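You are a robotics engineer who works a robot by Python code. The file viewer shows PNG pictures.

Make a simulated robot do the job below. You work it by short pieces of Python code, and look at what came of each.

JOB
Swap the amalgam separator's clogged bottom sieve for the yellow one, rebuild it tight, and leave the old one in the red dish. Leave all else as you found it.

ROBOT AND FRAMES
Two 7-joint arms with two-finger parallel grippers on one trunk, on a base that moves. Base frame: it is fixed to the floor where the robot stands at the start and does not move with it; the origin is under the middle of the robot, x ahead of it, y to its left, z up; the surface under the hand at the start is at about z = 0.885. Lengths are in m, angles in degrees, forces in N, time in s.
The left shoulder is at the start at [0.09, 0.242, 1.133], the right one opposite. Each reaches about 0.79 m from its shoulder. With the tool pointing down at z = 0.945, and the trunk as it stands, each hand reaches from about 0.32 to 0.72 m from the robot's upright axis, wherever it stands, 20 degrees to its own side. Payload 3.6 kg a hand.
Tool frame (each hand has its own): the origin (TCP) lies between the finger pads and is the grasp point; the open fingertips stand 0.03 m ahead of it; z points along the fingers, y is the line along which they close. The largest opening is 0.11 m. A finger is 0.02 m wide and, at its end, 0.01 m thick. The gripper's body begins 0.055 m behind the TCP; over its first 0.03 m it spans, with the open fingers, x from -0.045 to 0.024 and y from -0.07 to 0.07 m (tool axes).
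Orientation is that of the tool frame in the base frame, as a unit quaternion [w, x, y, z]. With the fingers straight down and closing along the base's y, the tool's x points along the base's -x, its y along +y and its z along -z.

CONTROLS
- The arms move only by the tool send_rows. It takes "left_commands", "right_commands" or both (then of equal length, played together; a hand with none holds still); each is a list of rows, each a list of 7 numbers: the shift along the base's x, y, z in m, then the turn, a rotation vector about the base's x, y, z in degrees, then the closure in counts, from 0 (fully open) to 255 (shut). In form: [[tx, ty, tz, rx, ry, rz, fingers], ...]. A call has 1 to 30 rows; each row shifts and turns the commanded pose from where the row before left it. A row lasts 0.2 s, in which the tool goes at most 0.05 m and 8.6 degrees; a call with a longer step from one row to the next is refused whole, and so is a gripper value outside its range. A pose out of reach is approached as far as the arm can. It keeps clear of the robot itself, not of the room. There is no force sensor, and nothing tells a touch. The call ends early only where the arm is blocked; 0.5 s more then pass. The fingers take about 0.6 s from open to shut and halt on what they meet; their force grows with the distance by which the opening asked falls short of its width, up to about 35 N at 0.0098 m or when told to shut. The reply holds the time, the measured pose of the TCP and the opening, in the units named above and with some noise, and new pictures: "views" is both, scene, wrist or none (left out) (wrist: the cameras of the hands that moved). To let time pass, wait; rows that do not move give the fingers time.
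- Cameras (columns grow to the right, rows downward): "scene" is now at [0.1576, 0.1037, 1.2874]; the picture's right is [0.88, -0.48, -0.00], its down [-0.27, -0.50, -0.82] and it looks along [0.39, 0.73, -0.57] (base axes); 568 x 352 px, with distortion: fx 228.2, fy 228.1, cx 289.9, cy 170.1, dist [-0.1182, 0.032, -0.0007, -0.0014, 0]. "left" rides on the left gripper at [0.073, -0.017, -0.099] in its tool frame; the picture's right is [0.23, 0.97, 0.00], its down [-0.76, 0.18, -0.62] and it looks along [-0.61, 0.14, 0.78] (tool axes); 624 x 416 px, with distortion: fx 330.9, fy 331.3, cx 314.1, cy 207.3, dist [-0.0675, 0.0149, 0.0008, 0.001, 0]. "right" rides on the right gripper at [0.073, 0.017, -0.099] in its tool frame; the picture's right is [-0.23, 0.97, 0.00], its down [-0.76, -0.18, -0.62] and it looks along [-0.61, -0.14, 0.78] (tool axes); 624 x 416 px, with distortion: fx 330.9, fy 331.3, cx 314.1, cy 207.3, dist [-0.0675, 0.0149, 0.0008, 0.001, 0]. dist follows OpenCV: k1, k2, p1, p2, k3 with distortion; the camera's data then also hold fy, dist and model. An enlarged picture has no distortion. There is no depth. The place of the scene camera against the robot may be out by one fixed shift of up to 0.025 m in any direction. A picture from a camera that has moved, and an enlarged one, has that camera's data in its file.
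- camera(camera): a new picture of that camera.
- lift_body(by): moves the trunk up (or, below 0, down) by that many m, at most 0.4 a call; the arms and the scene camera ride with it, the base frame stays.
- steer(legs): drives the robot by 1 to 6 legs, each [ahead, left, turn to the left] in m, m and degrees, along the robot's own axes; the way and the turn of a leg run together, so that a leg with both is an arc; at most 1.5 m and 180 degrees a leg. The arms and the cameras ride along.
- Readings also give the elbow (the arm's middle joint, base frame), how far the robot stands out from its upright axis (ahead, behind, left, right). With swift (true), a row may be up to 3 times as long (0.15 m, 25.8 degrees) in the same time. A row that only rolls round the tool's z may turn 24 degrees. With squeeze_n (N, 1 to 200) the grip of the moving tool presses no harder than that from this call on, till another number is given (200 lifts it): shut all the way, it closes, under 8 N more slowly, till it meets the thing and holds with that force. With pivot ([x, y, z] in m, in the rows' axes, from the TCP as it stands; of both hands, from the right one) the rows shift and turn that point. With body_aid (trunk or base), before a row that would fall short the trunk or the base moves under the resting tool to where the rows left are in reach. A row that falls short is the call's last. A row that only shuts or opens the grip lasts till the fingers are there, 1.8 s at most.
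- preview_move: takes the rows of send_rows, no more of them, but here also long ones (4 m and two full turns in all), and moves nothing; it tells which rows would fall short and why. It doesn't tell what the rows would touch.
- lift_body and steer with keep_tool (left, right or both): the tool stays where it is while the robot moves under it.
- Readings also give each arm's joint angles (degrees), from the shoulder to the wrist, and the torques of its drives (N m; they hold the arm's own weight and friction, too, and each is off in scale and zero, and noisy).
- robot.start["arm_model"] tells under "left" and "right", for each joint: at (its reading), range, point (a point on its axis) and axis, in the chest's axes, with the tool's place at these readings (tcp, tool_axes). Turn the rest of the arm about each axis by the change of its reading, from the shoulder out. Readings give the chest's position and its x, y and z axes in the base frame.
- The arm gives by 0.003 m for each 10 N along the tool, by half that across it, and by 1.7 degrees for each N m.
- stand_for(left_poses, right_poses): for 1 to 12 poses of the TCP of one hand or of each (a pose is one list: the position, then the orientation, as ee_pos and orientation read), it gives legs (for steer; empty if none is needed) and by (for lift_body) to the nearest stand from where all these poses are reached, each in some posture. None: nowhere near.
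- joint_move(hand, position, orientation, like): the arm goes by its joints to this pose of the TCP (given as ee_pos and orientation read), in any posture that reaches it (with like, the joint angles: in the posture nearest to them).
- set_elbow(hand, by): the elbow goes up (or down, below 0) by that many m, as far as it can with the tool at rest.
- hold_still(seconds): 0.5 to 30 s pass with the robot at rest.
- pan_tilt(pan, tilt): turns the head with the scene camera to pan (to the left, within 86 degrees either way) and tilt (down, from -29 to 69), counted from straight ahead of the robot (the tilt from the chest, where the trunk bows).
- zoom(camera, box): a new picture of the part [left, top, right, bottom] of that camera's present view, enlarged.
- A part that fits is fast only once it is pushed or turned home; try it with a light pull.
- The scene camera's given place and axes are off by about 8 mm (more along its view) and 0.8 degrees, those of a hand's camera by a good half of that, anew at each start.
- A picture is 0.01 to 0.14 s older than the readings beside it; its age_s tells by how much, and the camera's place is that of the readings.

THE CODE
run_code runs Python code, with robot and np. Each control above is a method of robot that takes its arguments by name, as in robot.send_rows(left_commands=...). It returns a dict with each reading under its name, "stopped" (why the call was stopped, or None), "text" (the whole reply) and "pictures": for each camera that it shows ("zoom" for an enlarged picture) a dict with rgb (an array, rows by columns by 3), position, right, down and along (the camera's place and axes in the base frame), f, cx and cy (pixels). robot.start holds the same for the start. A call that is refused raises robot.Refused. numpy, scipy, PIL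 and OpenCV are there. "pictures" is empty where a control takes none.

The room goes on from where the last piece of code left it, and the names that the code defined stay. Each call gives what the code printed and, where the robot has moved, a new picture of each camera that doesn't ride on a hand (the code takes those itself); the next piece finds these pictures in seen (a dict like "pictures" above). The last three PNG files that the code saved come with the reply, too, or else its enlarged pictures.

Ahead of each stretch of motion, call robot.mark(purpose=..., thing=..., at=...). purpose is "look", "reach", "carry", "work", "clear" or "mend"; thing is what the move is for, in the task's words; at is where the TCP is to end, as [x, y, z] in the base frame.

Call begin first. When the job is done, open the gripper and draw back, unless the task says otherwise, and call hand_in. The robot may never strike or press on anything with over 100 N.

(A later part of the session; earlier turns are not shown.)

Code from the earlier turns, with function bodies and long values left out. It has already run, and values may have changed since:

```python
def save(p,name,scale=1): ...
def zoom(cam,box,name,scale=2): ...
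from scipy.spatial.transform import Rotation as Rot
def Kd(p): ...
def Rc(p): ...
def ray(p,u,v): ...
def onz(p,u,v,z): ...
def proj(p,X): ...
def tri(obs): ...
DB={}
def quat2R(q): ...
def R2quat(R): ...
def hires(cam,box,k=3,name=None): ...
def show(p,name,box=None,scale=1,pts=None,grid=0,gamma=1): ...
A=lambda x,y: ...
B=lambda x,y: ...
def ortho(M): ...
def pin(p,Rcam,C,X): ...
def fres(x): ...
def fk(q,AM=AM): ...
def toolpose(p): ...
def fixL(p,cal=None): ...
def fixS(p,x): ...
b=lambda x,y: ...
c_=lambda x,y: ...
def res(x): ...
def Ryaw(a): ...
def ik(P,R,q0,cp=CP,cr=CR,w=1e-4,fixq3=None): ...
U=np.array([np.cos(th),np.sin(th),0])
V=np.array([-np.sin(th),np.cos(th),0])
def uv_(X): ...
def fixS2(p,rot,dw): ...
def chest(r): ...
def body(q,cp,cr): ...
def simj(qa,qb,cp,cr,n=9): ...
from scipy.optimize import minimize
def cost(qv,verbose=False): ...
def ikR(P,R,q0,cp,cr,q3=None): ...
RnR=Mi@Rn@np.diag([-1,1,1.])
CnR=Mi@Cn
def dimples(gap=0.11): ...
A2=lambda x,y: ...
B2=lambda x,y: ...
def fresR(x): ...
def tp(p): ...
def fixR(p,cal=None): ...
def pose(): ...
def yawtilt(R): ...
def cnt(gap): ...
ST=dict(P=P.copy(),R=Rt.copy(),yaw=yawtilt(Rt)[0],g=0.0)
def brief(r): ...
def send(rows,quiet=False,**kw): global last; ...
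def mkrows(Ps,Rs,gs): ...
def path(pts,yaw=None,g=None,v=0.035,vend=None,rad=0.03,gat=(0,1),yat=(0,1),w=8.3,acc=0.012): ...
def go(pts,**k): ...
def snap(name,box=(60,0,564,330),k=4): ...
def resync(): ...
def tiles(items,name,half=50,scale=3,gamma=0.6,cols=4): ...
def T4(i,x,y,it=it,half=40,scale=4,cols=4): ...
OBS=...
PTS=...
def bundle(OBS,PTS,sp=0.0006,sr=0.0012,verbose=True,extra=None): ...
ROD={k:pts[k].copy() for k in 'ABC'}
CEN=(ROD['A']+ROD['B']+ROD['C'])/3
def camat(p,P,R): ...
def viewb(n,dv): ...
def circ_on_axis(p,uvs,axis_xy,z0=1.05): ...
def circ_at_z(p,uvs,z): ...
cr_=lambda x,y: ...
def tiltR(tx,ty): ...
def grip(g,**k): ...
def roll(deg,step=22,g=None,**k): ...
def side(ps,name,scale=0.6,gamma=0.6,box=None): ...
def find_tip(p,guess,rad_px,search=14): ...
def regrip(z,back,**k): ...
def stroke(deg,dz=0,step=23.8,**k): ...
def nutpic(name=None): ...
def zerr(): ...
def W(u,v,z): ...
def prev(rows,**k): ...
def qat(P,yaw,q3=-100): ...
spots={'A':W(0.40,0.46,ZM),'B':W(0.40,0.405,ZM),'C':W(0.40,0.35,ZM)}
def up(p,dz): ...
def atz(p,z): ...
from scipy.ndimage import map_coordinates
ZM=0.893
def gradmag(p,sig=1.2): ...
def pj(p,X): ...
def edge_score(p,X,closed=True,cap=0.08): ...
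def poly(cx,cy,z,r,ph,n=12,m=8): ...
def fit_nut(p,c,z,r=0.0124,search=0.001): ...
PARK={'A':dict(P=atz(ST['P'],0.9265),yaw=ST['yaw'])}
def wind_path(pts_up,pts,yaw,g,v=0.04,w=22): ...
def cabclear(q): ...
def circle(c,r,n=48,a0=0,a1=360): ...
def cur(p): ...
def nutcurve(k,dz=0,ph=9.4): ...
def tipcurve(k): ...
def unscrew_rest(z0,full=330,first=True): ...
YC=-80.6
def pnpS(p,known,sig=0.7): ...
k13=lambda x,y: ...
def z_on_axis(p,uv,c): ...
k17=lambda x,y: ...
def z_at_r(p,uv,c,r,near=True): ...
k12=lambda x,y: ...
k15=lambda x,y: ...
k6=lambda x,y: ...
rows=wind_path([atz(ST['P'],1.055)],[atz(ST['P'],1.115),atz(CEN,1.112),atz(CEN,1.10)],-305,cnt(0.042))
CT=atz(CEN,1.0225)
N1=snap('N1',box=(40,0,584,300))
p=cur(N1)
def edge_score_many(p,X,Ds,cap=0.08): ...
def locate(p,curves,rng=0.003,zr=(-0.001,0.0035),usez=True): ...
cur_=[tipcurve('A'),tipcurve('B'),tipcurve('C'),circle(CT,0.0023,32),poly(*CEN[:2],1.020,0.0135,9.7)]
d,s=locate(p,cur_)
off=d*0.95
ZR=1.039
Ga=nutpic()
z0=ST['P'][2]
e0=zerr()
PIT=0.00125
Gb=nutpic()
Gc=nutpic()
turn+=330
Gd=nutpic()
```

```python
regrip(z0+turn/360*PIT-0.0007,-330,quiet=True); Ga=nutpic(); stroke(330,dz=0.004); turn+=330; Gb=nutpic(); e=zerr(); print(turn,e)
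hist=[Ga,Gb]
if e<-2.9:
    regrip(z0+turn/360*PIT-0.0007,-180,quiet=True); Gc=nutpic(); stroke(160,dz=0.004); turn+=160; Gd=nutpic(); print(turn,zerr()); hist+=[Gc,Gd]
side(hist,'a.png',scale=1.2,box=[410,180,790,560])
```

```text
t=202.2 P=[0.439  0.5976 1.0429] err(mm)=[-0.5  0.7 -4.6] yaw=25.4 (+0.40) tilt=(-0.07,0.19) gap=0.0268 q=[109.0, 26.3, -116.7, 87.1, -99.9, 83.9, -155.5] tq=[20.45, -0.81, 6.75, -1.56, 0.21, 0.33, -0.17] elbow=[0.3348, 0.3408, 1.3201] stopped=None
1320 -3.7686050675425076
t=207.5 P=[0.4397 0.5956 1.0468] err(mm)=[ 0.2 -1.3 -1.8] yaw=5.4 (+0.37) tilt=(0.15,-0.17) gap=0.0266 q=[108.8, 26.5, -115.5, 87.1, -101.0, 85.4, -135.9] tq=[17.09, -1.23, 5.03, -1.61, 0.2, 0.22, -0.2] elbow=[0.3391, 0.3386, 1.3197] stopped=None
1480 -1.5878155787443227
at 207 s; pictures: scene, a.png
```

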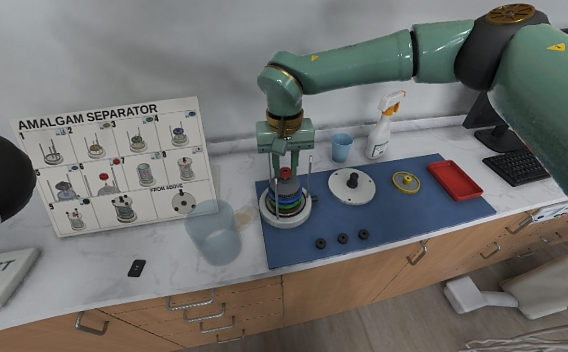

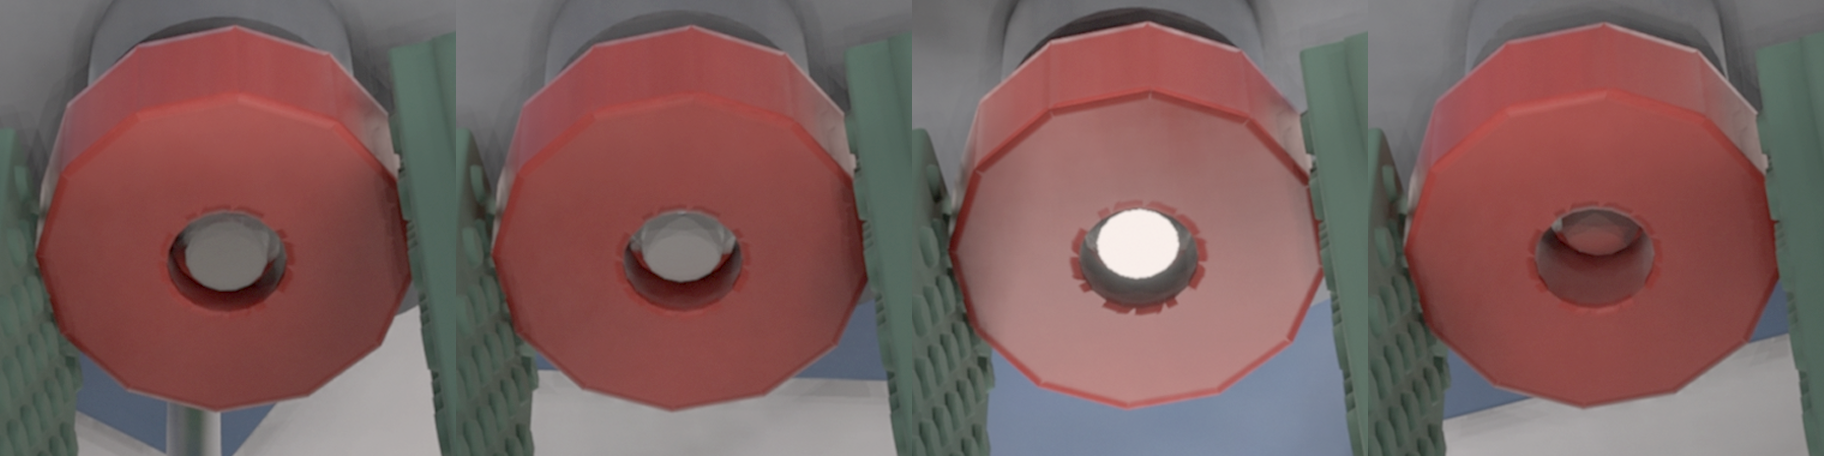

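```python
spots['red']=W(0.452,0.378,ZM); spots['baffle']=W(0.425,0.285,ZM); spots['blue']=W(0.425,0.195,ZM); spots['green']=W(0.42,0.10,ZM)
tgt=atz(spots['red'],0.9275)
robot.mark(purpose='carry',thing='red nut to the mat',at=list(tgt))
rows=path([atz(ST['P'],1.112),W(0.46,0.43,1.108),atz(tgt,1.02),up(tgt,0.012),tgt],rad=0.025,v=0.04,vend=0.003); prev(rows)
Q=ST['P']+np.cumsum(np.array(rows)[:,:3],0); print(np.c_[Q@U,Q@V,Q[:,2]].T.round(3))
send(rows); print(zerr())
robot.mark(purpose='clear',thing='red nut',at=list(up(tgt,0.08)))
PARK['red']=dict(P=ST['P'].copy(),yaw=ST['yaw'])
M4=nutpic(); grip(cnt(0.04),quiet=True); M3=nutpic('MR'); M3['ST']=dict(ST)
side([M4,M3],'b.png',scale=0.5,gamma=0.7)
robot.mark(purpose='reach',thing='grey baffle by its hub',at=[*CEN[:2],1.027])
go([atz(tgt,1.02),W(0.46,0.43,1.112),atz(CEN,1.11),atz(CEN,1.065)],yaw=YC,yat=(0.2,0.85),g=cnt(0.036),rad=0.03,v=0.045)
def basecurves(ct=True): return [tipcurve('A'),tipcurve('B'),tipcurve('C')]+([circle(CT,0.0028,32)] if ct else [])
F1=snap('F1',box=(40,0,584,300)); F1['ST']=dict(ST); p=cur(F1); d,s=locate(p,basecurves(False)); print('tool true - cmd',-d*1000,s)
show(p,'a.png',scale=0.7,gamma=0.7,grid=100,pts=pj(p,np.vstack(basecurves())[::3]+d))
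```

```text
14 every row is in reach
[[0.53  0.53  0.519 0.494 0.47  0.458 0.455 0.452 0.452 0.452 0.452 0.452 0.452 0.452]
 [0.518 0.518 0.504 0.473 0.442 0.415 0.395 0.38  0.378 0.378 0.378 0.378 0.378 0.378]
 [1.061 1.084 1.111 1.11  1.108 1.083 1.048 1.013 0.983 0.959 0.943 0.933 0.93  0.928]]
t=210.6 P=[0.3853 0.4447 0.9279] err(mm)=[ 0.4 -1.3  0.4] yaw=5.2 (+0.19) tilt=(0.17,0.15) gap=0.0266 q=[100.8, 50.8, -126.0, 109.6, -116.9, 69.5, -126.0] tq=[11.22, -2.21, 4.09, 0.15, 0.29, -0.12, -0.21] elbow=[0.3088, 0.2115, 1.2696] stopped=None
0.2994228607169358
t=214.9 P=[0.4397 0.5965 1.0631] err(mm)=[ 0.7 -0.2 -1.9] yaw=-80.4 (+0.24) tilt=(0.13,-0.07) gap=0.0362 q=[108.1, 28.0, -110.7, 87.9, -104.7, 91.0, -51.6] tq=[17.37, -0.75, 5.62, -1.36, 0.11, -0.04, -0.24] elbow=[0.3368, 0.3297, 1.3181] stopped=None
tool true - cmd [-1.4138 -0.5527 -0.7362] 0.15776478165689636
at 215 s; pictures: scene, b.png, a.png
```

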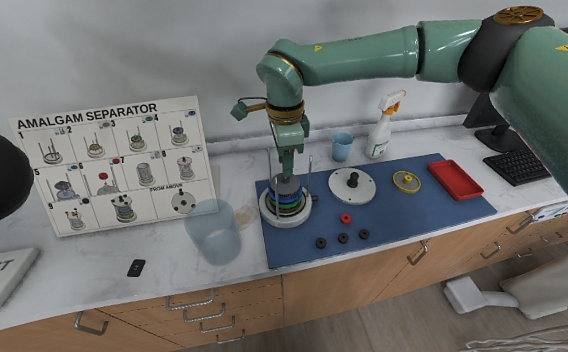

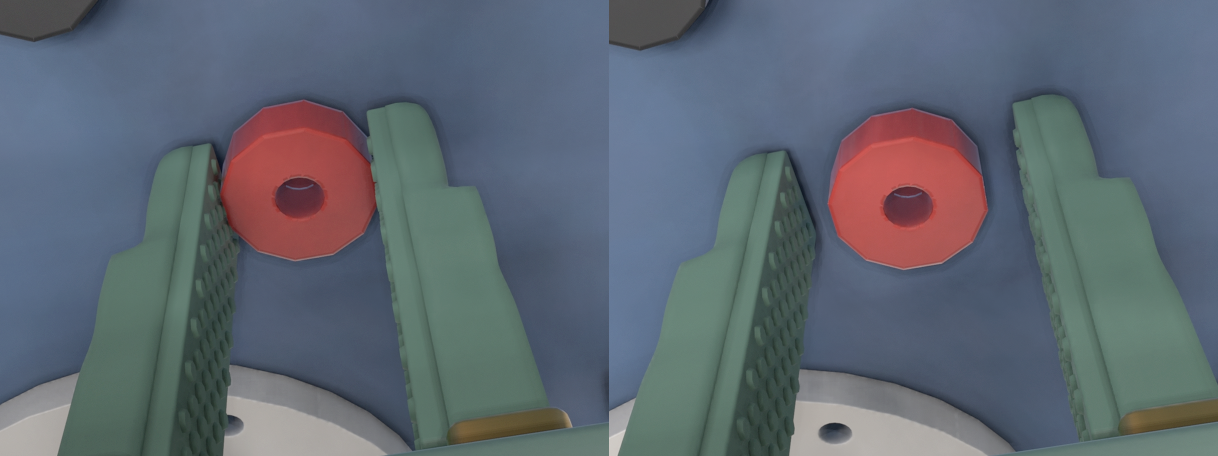

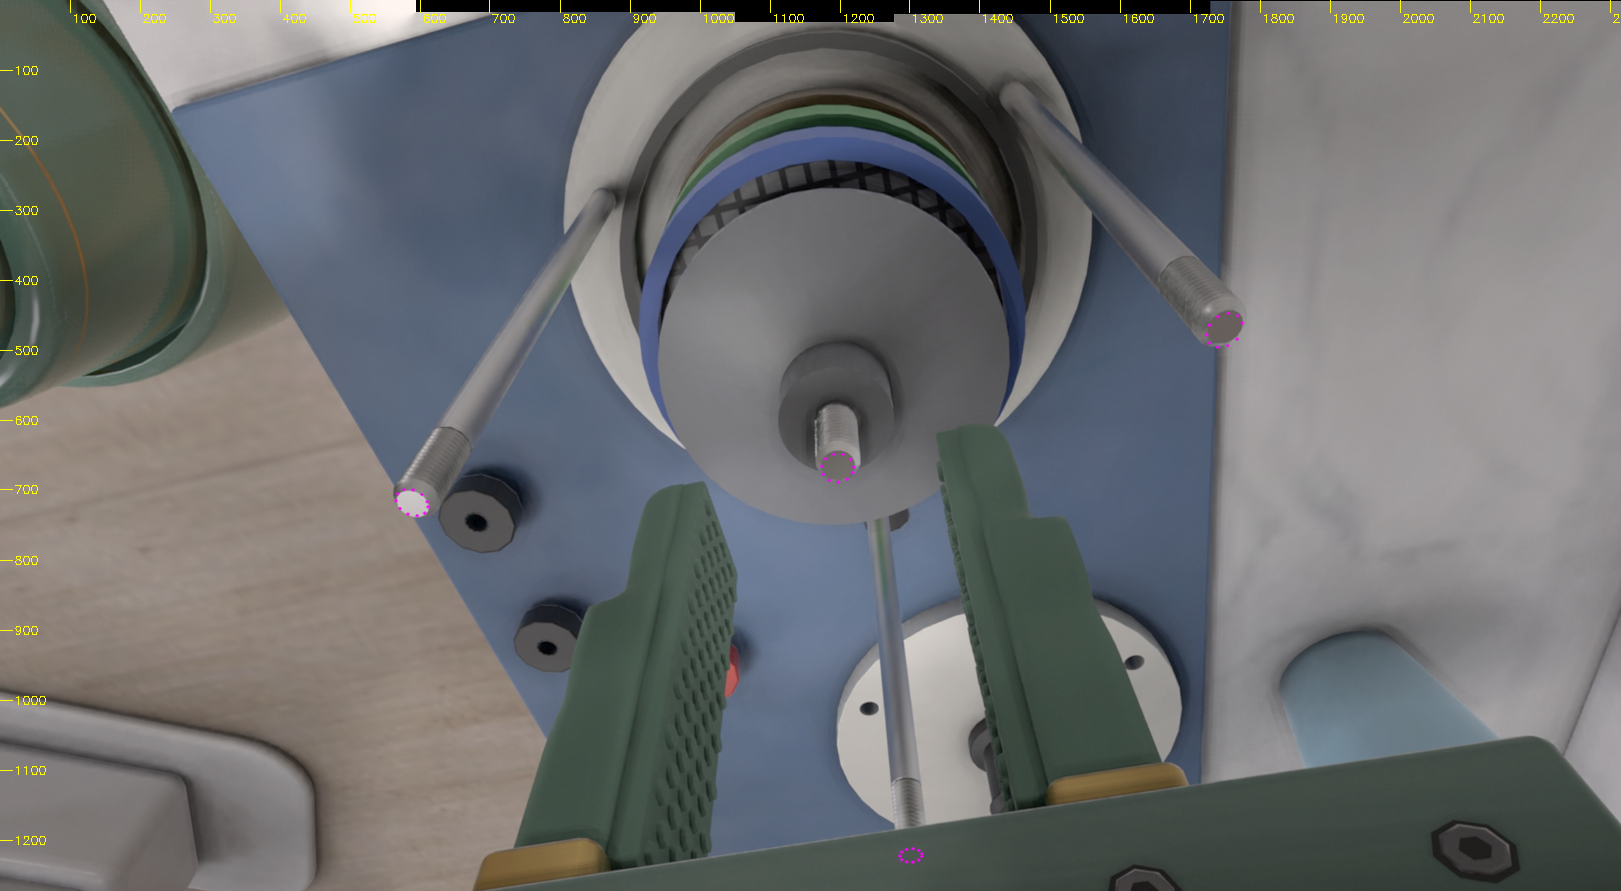

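```python
OFF=np.array([0.0011,0.0004,0.0011])
ZBAF=1.027
go([atz(CEN,ZBAF)+OFF],v=0.015,acc=0.008,g=cnt(0.034),quiet=True); H0=nutpic(); grip(255)
H1=snap('Hbaffle',box=(40,0,584,300)); H1['ST']=dict(ST); side([H0,nutpic()],'b.png',scale=0.6,gamma=0.7)
tgt=atz(spots['baffle'],ZBAF-0.984+ZM+0.0005)
robot.mark(purpose='carry',thing='grey baffle to the mat',at=list(tgt))
go([atz(ST['P'],1.075)],v=0.015,acc=0.008)
H2=snap('Hbaffle2',box=(40,0,584,300)); H2['ST']=dict(ST); show(H2,'a.png',scale=0.6,gamma=0.7)
```

```text
t=216.6 P=[0.4399 0.597  1.0277] err(mm)=[-0.2 -0.1 -0.4] yaw=-80.4 (+0.21) tilt=(0.03,-0.17) gap=0.021 q=[104.0, 27.3, -111.4, 86.8, -106.3, 87.4, -50.0] tq=[17.3, -1.55, 5.62, -1.23, 0.14, 0.0, -0.21] elbow=[0.3371, 0.332, 1.2961] stopped=None
t=218.1 P=[0.4409 0.5962 1.0719] err(mm)=[ 0.8 -0.8 -3.1] yaw=-80.4 (+0.17) tilt=(-0.01,-0.15) gap=0.021 q=[109.1, 27.7, -110.4, 87.2, -104.1, 92.3, -52.8] tq=[16.97, -1.58, 5.62, -1.86, 0.09, 0.0, -0.16] elbow=[0.3365, 0.3333, 1.3211] stopped=None
at 218 s; pictures: scene, b.png, a.png
```

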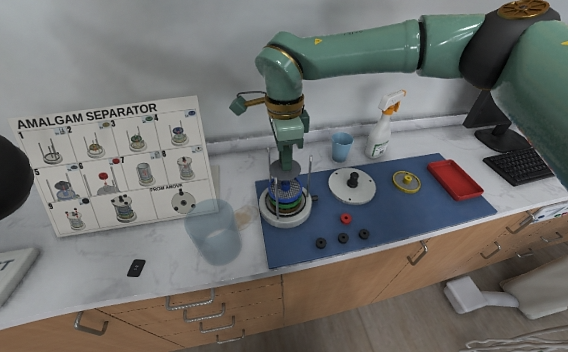

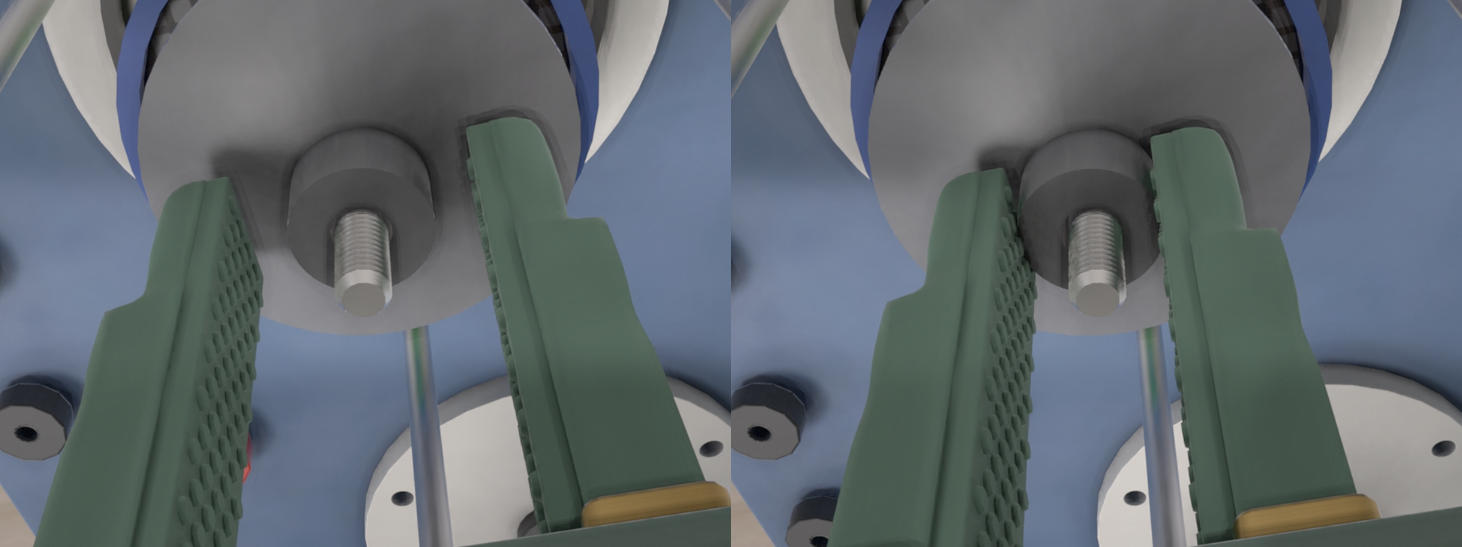

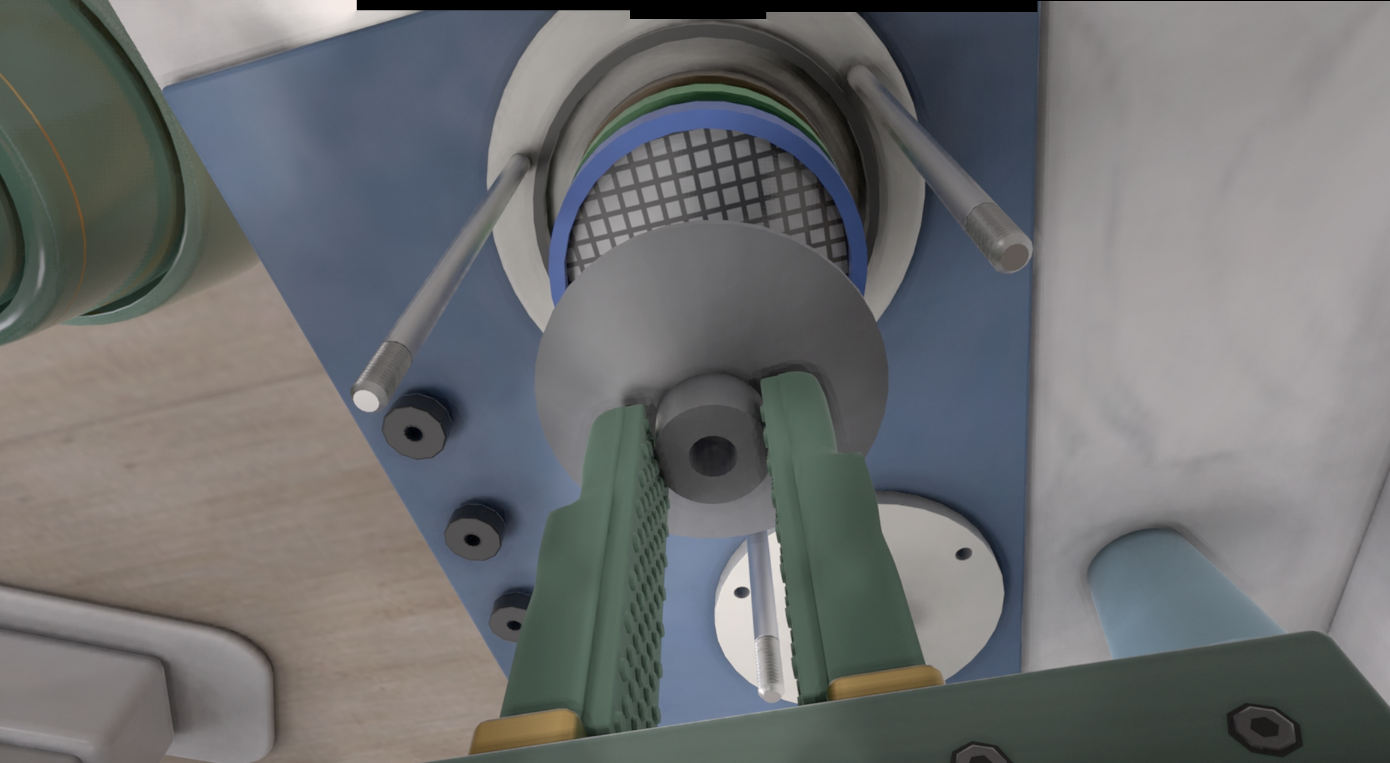

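```python
def carry_out(tgt,ztop,yaw=None,first=None):
    via=atz(CEN+(tgt-CEN)*min(1,0.115/np.linalg.norm((tgt-CEN)[:2])),ztop)
    rows=path([atz(ST['P'],ztop+0.004),via,atz(tgt,tgt[2]+0.07),up(tgt,0.012),tgt],rad=0.022,v=0.04,vend=0.003,yaw=yaw,yat=(0.3,0.85))
    return rows
def showrows(rows):
    Q=ST['P']+np.cumsum(np.array(rows)[:,:3],0); print(np.c_[Q@U,Q@V,Q[:,2],np.linalg.norm(Q[:,:2]-CEN[:2],axis=1)].T.round(3))
tgt=atz(spots['baffle'],0.936)
rows=carry_out(tgt,1.118); showrows(rows); prev(rows); send(rows); print(zerr())
robot.mark(purpose='clear',thing='grey baffle',at=list(up(tgt,0.08)))
PARK['baffle']=dict(P=ST['P'].copy(),yaw=ST['yaw'])
M4=nutpic(); grip(cnt(0.036),quiet=True); M3=nutpic('Mbaffle'); M3['ST']=dict(ST); side([M4,M3],'b.png',scale=0.5,gamma=0.7)
SH=0.003*np.array([np.cos(np.radians(YC)),np.sin(np.radians(YC)),0])
ZBL=1.002
robot.mark(purpose='reach',thing='blue sieve by its hub',at=list(atz(CEN+SH,ZBL)))
def go_in(z,shift,yaw=None,g=None):
    P_=ST['P']; via=atz(CEN+(P_-CEN)*min(1,0.10/np.linalg.norm((P_-CEN)[:2])),1.108)
    return go([atz(P_,P_[2]+0.06),via,atz(CEN+shift+OFF,1.11),atz(CEN+shift+OFF,z)],yaw=yaw,yat=(0.15,0.8),g=g,rad=0.03,v=0.045)
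go_in(1.025,SH)
F2=snap('F2',box=(0,0,624,330)); F2['ST']=dict(ST); p=cur(F2); d,s=locate(p,[tipcurve('A'),tipcurve('C'),circle(CT,0.0028,32)]); print('tool true - cmd',-d*1000,s)
show(p,'a.png',scale=0.62,gamma=0.7,grid=100,pts=pj(p,np.vstack(basecurves())[::3]+d))
```

```text
[[0.531 0.53  0.517 0.5   0.484 0.47  0.457 0.445 0.432 0.425 0.425 0.425 0.425 0.425 0.425]
 [0.518 0.516 0.488 0.452 0.416 0.386 0.357 0.329 0.301 0.286 0.285 0.285 0.285 0.285 0.285]
 [1.087 1.111 1.121 1.119 1.115 1.094 1.069 1.044 1.02  0.994 0.97  0.953 0.943 0.94  0.936]
 [0.001 0.001 0.033 0.072 0.112 0.145 0.176 0.207 0.238 0.254 0.255 0.255 0.255 0.255 0.255]]
15 every row is in reach
t=221.2 P=[0.3737 0.3489 0.9367] err(mm)=[ 0.4 -1.   0.7] yaw=-80.3 (+0.26) tilt=(0.07,-0.10) gap=0.021 q=[98.6, 70.5, -121.7, 115.2, -122.9, 75.7, -55.2] tq=[6.4, -2.51, 3.14, 0.67, 0.35, -0.21, -0.24] elbow=[0.2416, 0.1295, 1.2598] stopped=None
1.262869569908065
t=225.1 P=[0.4406 0.5929 1.0222] err(mm)=[ 0.1 -1.2 -2.8] yaw=-80.4 (+0.15) tilt=(-0.06,-0.12) gap=0.036 q=[101.3, 28.4, -108.6, 86.8, -109.7, 89.3, -50.6] tq=[17.11, -0.61, 5.71, -0.74, 0.04, -0.08, -0.17] elbow=[0.3394, 0.33, 1.2871] stopped=None
tool true - cmd [-1.9938 -1.0873 -0.2805] 0.17207631415544702
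at 225 s; pictures: scene, b.png, a.png
```

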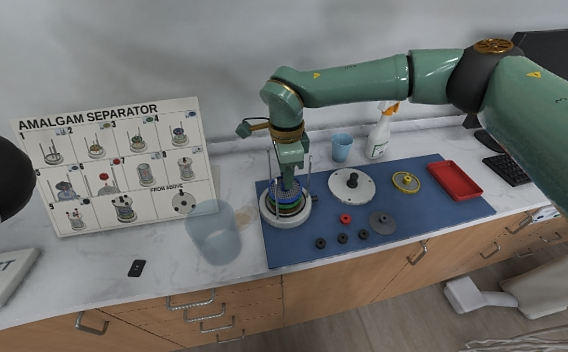

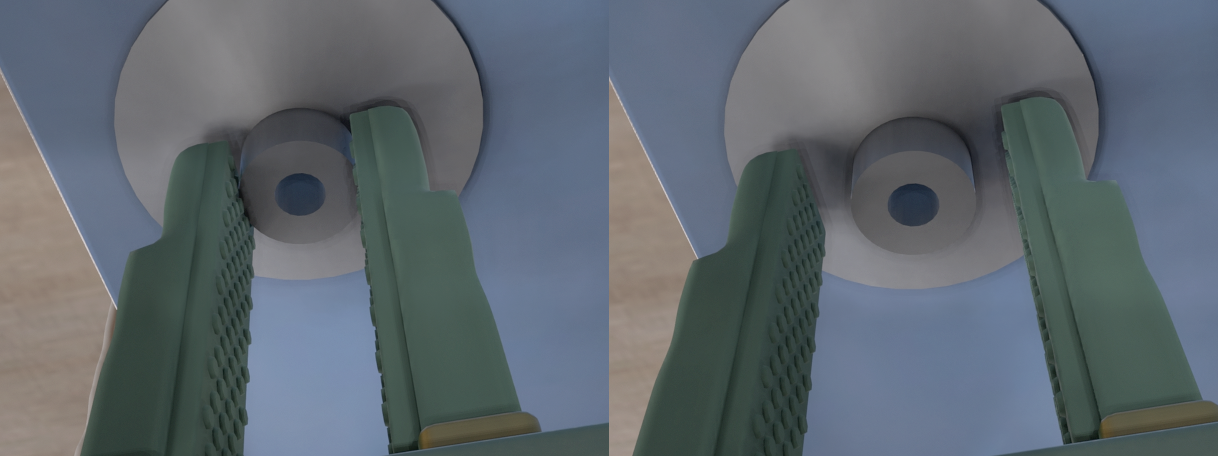

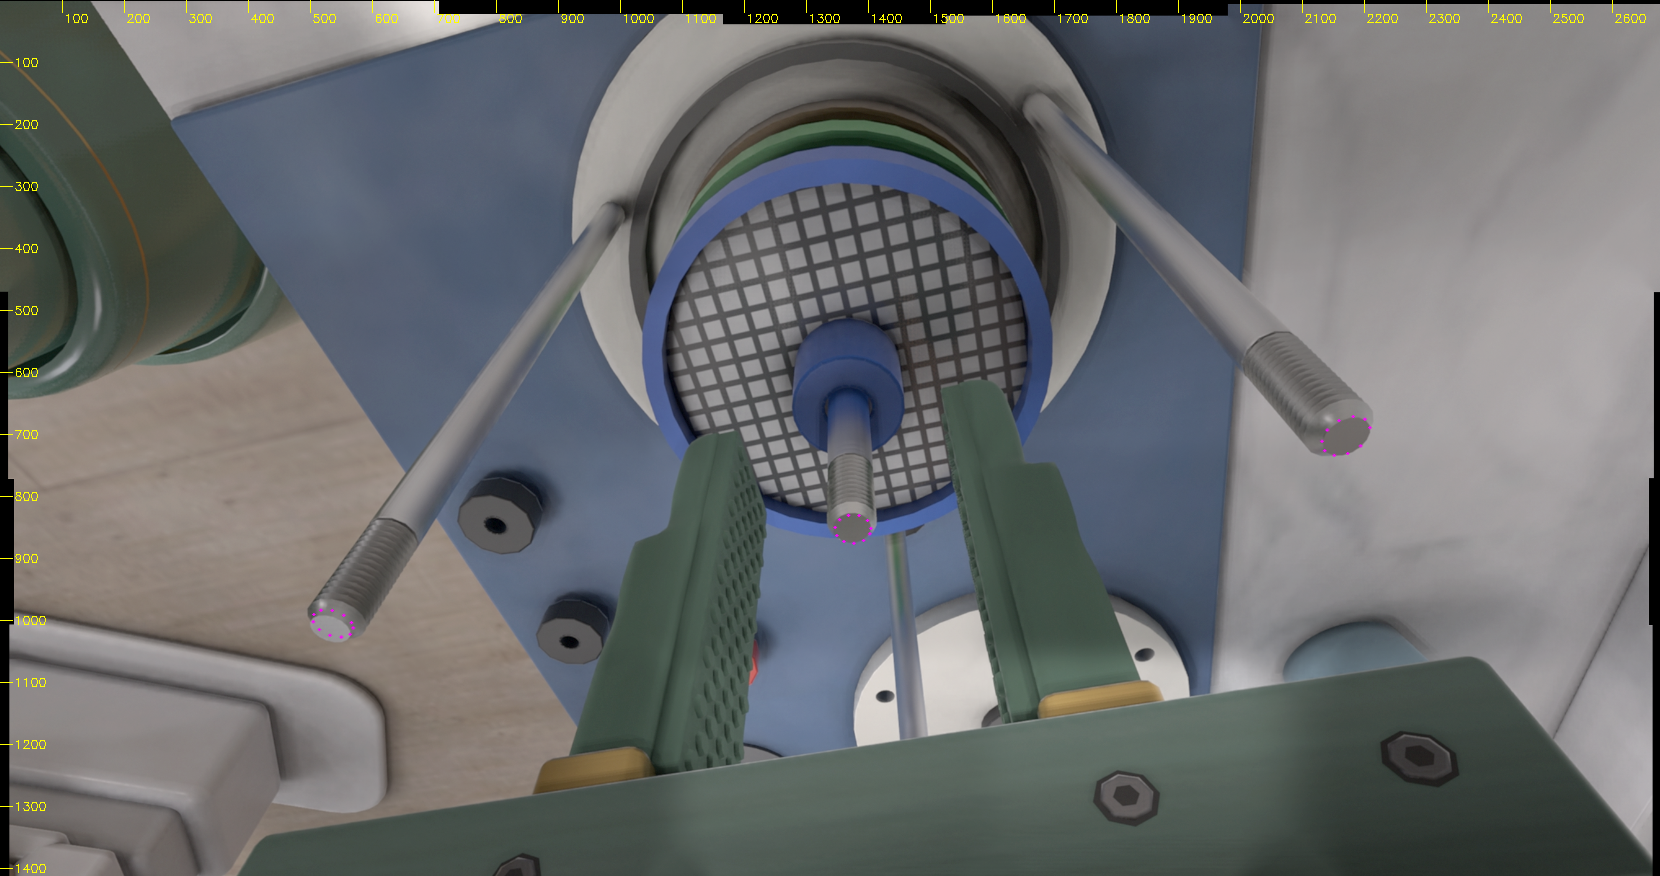

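```python
PT={'A':ROD['A'],'B':ROD['B'],'C':ROD['C'],'T':CT}
vis={'B1':'AB','C1':'C','D1':'ABC','D2':'ABC','T1':'ABCT','T2':'ACT','T3':'ACT','T4':'AC','N1':'ABCT','F1':'ACT','Hbaffle':'ACT','Hbaffle2':'ABC','F2':'ACT'}
its=[];NEW=[]
for n,ks in vis.items():
    p=fixR(DB[n])
    for k in ks:
        X=circle(PT[k],0.0028 if k=='T' else 0.002,32); uv0=pj(p,PT[k])[0]
        g=np.arange(-0.004,0.00401,0.0002); Ds=np.array([[a,b,0] for a in g for b in g]); sc=edge_score_many(p,X,Ds,cap=0.03)
        # flat top: prefer an even interior
        gray=np.log(p['rgb'].astype(np.float32).mean(2)+12); cand=np.argsort(-sc)[:60]; inner=np.vstack([circle(PT[k],rr*(0.0028 if k=='T' else 0.002),12) for rr in(0.3,0.7)])
        pen=np.array([map_coordinates(gray,pj(p,inner+Ds[i])[:,::-1].T,order=1).std() for i in cand]); i=cand[np.argmax(sc[cand]-0.5*pen)]
        s=minimize(lambda x:-edge_score(p,X+np.r_[x,0]/1000,cap=0.03),Ds[i][:2]*1000,method='Nelder-Mead',options=dict(initial_simplex=Ds[i][:2]*1000+np.array([[0,0],[.07,0],[0,.07]]),xatol=0.005,fatol=1e-6))
        dd=np.r_[s.x,0]/1000; uv=pj(p,PT[k]+dd)[0]; NEW.append((n,k,tuple(uv))); its.append((p,*uv,f'{len(its)} {n}{k}',pj(p,X[::2]+dd)))
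tiles(its,'a.png',half=50,scale=2,cols=8)
```

```text
at 225 s; pictures: a.png
```

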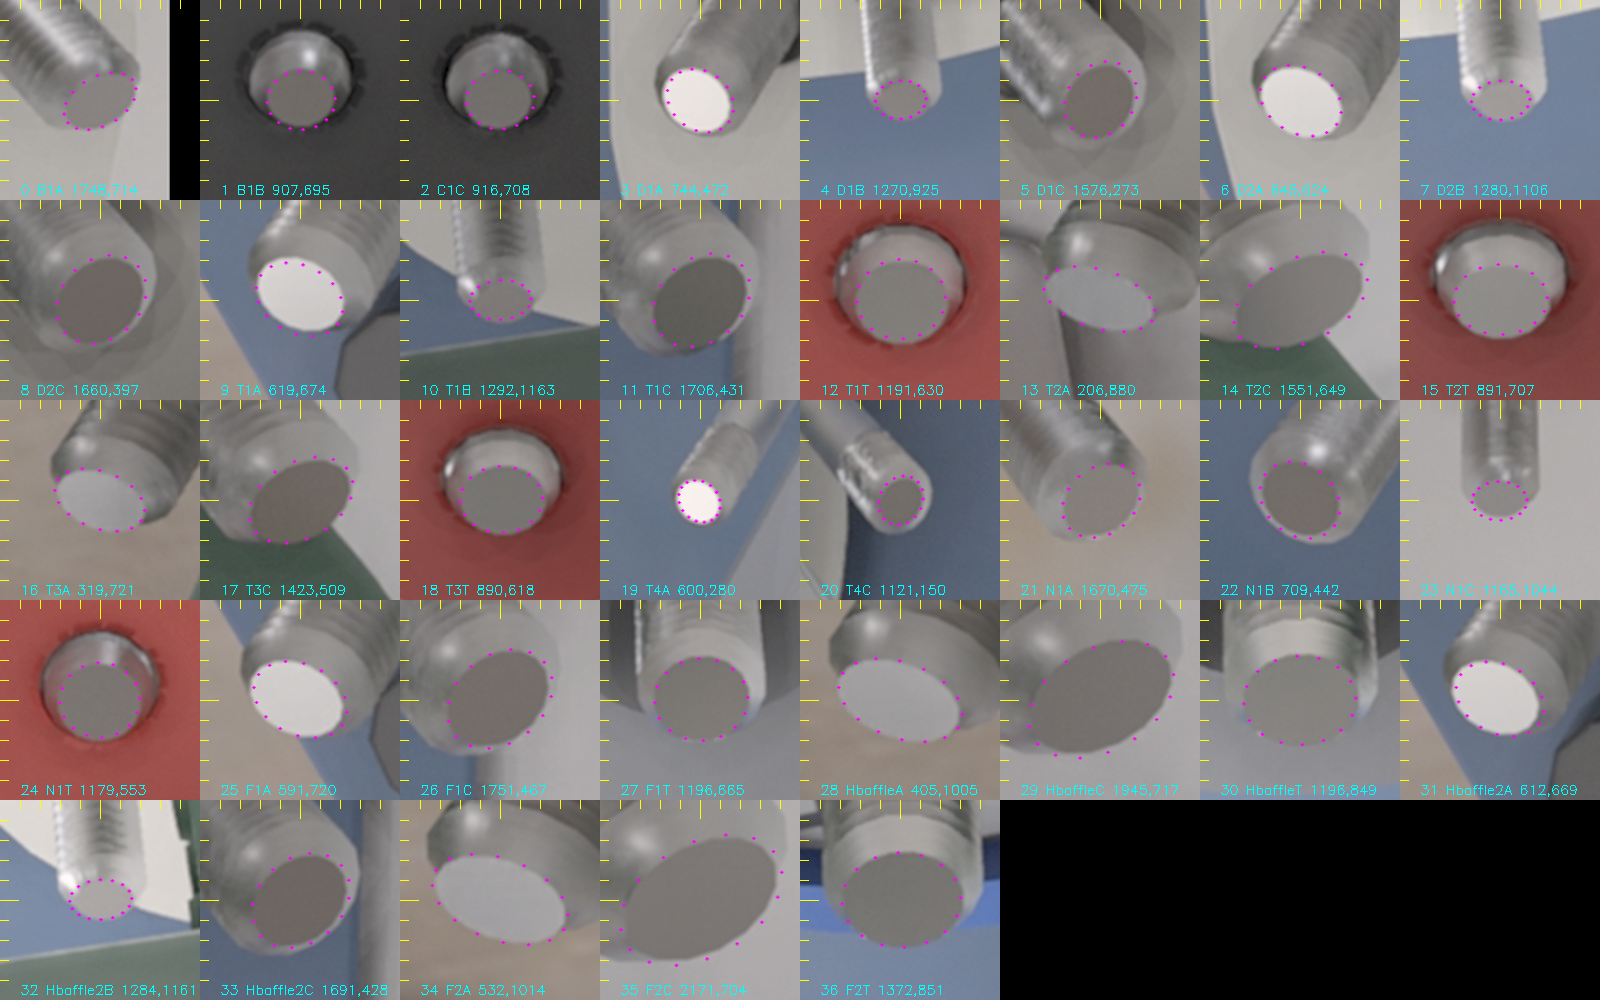

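```python
def tipcurve(k): return circle(PT[k],0.00275 if k=='T' else 0.0019,32)
NEW2=[]
for n,k,uv in NEW:
    p=fixR(DB[n]); X=tipcurve(k); d0=onz(p,*uv,PT[k][2])-PT[k]
    g=np.arange(-0.0004,0.00041,0.00004); Ds=d0+np.array([[a,b,0] for a in g for b in g]); dd=Ds[np.argmax(edge_score_many(p,X,Ds,cap=0.05))]
    NEW2.append((n,k,tuple(pj(p,PT[k]+dd)[0])))
print(np.round([np.subtract(a[2],b[2]) for a,b in zip(NEW,NEW2)],1).T)
PTS['T']=CT
OBS2=OBS+NEW2
c2,pts2,dv2=bundle(OBS2,PTS,sp=0.0008,sr=0.0015,extra=lambda P:(P['T'][:2]-(P['A']+P['B']+P['C'])[:2]/3)/0.0002)
for n in ('T1','T2','T3','N1','F1','Hbaffle','Hbaffle2','F2','D2'):
    print(n,'true-cmd',np.round((tp(DB[n])[0]+dv2[n][:3]-DB[n]['ST']['P'])*1000,2))
```

```text
[[-0.2  0.3  0.8  2.9 -1.8  0.8  0.8 -1.8  0.5  0.3 -0.9  1.2 -0.7 -0.   0.9 -0.  -0.8  0.9 -1.1  1.6  1.2  0.2 -1.  -0.9  0.   2.9  1.1  0.3  1.7
   1.  -0.8  3.7 -0.6  0.5  0.3 -0.2 -0.8]
 [-0.2  1.4  0.5 -1.5 -0.9 -0.8 -2.2 -0.9 -0.5  1.9 -1.9 -1.5 -0.5  0.7 -0.5 -0.2 -0.6 -1.3  0.5 -1.8 -0.6  0.2  1.4  1.3 -0.  -0.6 -0.6 -0.  -0.1
   1.1  0.  -0.2  0.4 -0.   0.5  0.7  0.7]]
cal [-0.2968 -0.4807 -0.1095] [ 6.74   -1.0734 -0.9343 25.5908  4.172   2.0864  0.4586  9.4589] cost 37.781437378393726 finger rms 0.8420628538960259
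  A1 [ 0.57  0.64 -0.76] [0.03 0.05 0.12]
  A2 [ 0.83  0.52 -0.46] [ 0.04 -0.02  0.06]
  A3 [ 0.92 -1.63 -0.68] [-0.04 -0.05  0.12]
  B1 [-0.6  -0.24  0.14] [-0.    0.    0.02]
  C1 [-0.17  0.67  0.18] [0. 0. 0.]
  D1 [ 0.21 -0.14 -0.03] [-0.02 -0.03 -0.07]
  D2 [ 1.09 -0.74 -0.19] [-0.   -0.03 -0.06]
  F1 [-1.12 -0.3   0.03] [ 0.04 -0.04 -0.05]
  F2 [-0.82  0.28  0.88] [ 0.02 -0.02 -0.  ]
  Hbaffle [-0.38 -0.18 -0.91] [ 0.07  0.02 -0.02]
  Hbaffle2 [-0.67  0.28  1.22] [-0.02 -0.01 -0.  ]
  N1 [-0.2   0.61  0.7 ] [ 0.01 -0.02  0.  ]
  R2 [-0.3  -0.27 -0.07] [-0.04  0.02  0.02]
  T1 [-0.13 -0.25 -0.3 ] [-0.06 -0.02 -0.08]
  T2 [1.23 0.59 0.05] [-0.02 -0.01 -0.02]
  T3 [-0.29  0.56 -0.05] [-0.01  0.03  0.01]
  T4 [-0.16 -0.38  0.26] [-0.   -0.01 -0.06]
  A [0.385  0.6169 1.0599]
  B [0.4499 0.5384 1.0598]
  C [0.4854 0.634  1.0598]
  T [0.4401 0.5964 1.0199]
  bd [0.4291 0.7741 0.8886]
  tag [0.2782 0.9449 0.8847]
[[-0.   0.2  0.  -0.2  0.  -0.6 -0.2  1.   0.  -0.3 -0.6 -0.1  0.2  0.2  0.1 -0.   0.1 -0.   0.2 -0.1  0.   0.   0.   0.1 -0.   0.1 -0.3 -0.   0.
   0.2  0.1  0.1 -0.3 -0.2  0.1  0.1  0.   0.1 -0.2 -0.2 -0.1  0.2  0.2  0.1 -0.5 -0.2  0.3 -0.1 -0.2 -0.1  0.3]
 [ 0.1  0.6 -0.4 -0.3 -0.2 -0.6  0.2  0.5 -0.   0.6 -0.5 -0.2 -0.4  0.4 -0.1  0.1  0.  -0.5  0.2  0.3 -0.2  0.   0.2 -0.5 -0.1 -0.   0.9 -0.1 -0.
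   0.1  0.  -0.1  0.1 -0.4  0.4 -0.1 -0.1 -0.1  0.4 -0.1  0.4 -0.4  0.1  0.2 -0.5 -0.2  0.2  0.1  0.   0.1 -0.1]]
T1 true-cmd [ 0.11  0.05 -2.37]
T2 true-cmd [ 0.63 -0.5  -1.36]
T3 true-cmd [ 0.33  0.4  -1.5 ]
N1 true-cmd [ 0.25 -0.8  -2.61]
F1 true-cmd [-0.38 -0.48 -1.89]
Hbaffle true-cmd [-0.56 -0.24 -1.29]
Hbaffle2 true-cmd [ 0.14 -0.53 -1.88]
F2 true-cmd [-0.71 -0.93 -1.96]
D2 true-cmd [ 0.05 -0.08 -1.67]
at 225 s; pictures: none, as the robot has not moved
```

```python
FXR=c2.copy(); CALR={'R':Rot.from_rotvec(FXR[:3]).as_matrix()@RnR,'C':CnR+FXR[3:6]}
ROD={k:pts2[k].copy() for k in 'ABC'}; CT=pts2['T'].copy(); CEN=atz(CT,ROD['A'][2]); PT=dict(ROD,T=CT); PTS.update(pts2)
OFF=np.array([0.0002,0.0005,0.0018])
def locate_tips(p,ks,rng=0.0025): 
    return locate(p,[tipcurve(k) for k in ks],rng=rng,zr=(0,0.004))
ZBL=1.0005
go([atz(CEN+SH,ZBL)+np.array([0.0005,0.0007,0.0018])],v=0.012,acc=0.008,g=cnt(0.034),quiet=True); H0=nutpic(); grip(255)
H1=snap('Hblue',box=(0,0,624,330)); H1['ST']=dict(ST); side([H0,nutpic()],'b.png',scale=0.6,gamma=0.7)
p=cur(H1); d,s=locate_tips(p,'ACT'); print('true-cmd',-d*1000,s)
show(p,'a.png',scale=0.55,gamma=0.7,pts=pj(p,np.vstack([tipcurve(k) for k in 'ACT'])[::3]+d))
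S12=hires('scene',[245,120,335,235],6,'S12'); show(S12,'c.png',scale=1.5,gamma=0.7)
```

```text
t=227.1 P=[0.4408 0.5941 1.0004] err(mm)=[-0.2 -0.  -1.9] yaw=-80.4 (+0.17) tilt=(-0.13,-0.11) gap=0.0206 q=[98.7, 27.8, -109.0, 85.6, -110.5, 87.1, -49.8] tq=[17.04, -1.46, 5.63, -0.93, 0.11, -0.02, -0.2] elbow=[0.3434, 0.3369, 1.277] stopped=None
true-cmd [-1.0359 -0.5627 -1.6074] 0.16879450805636517
at 227 s; pictures: scene, b.png, a.png, c.png
```

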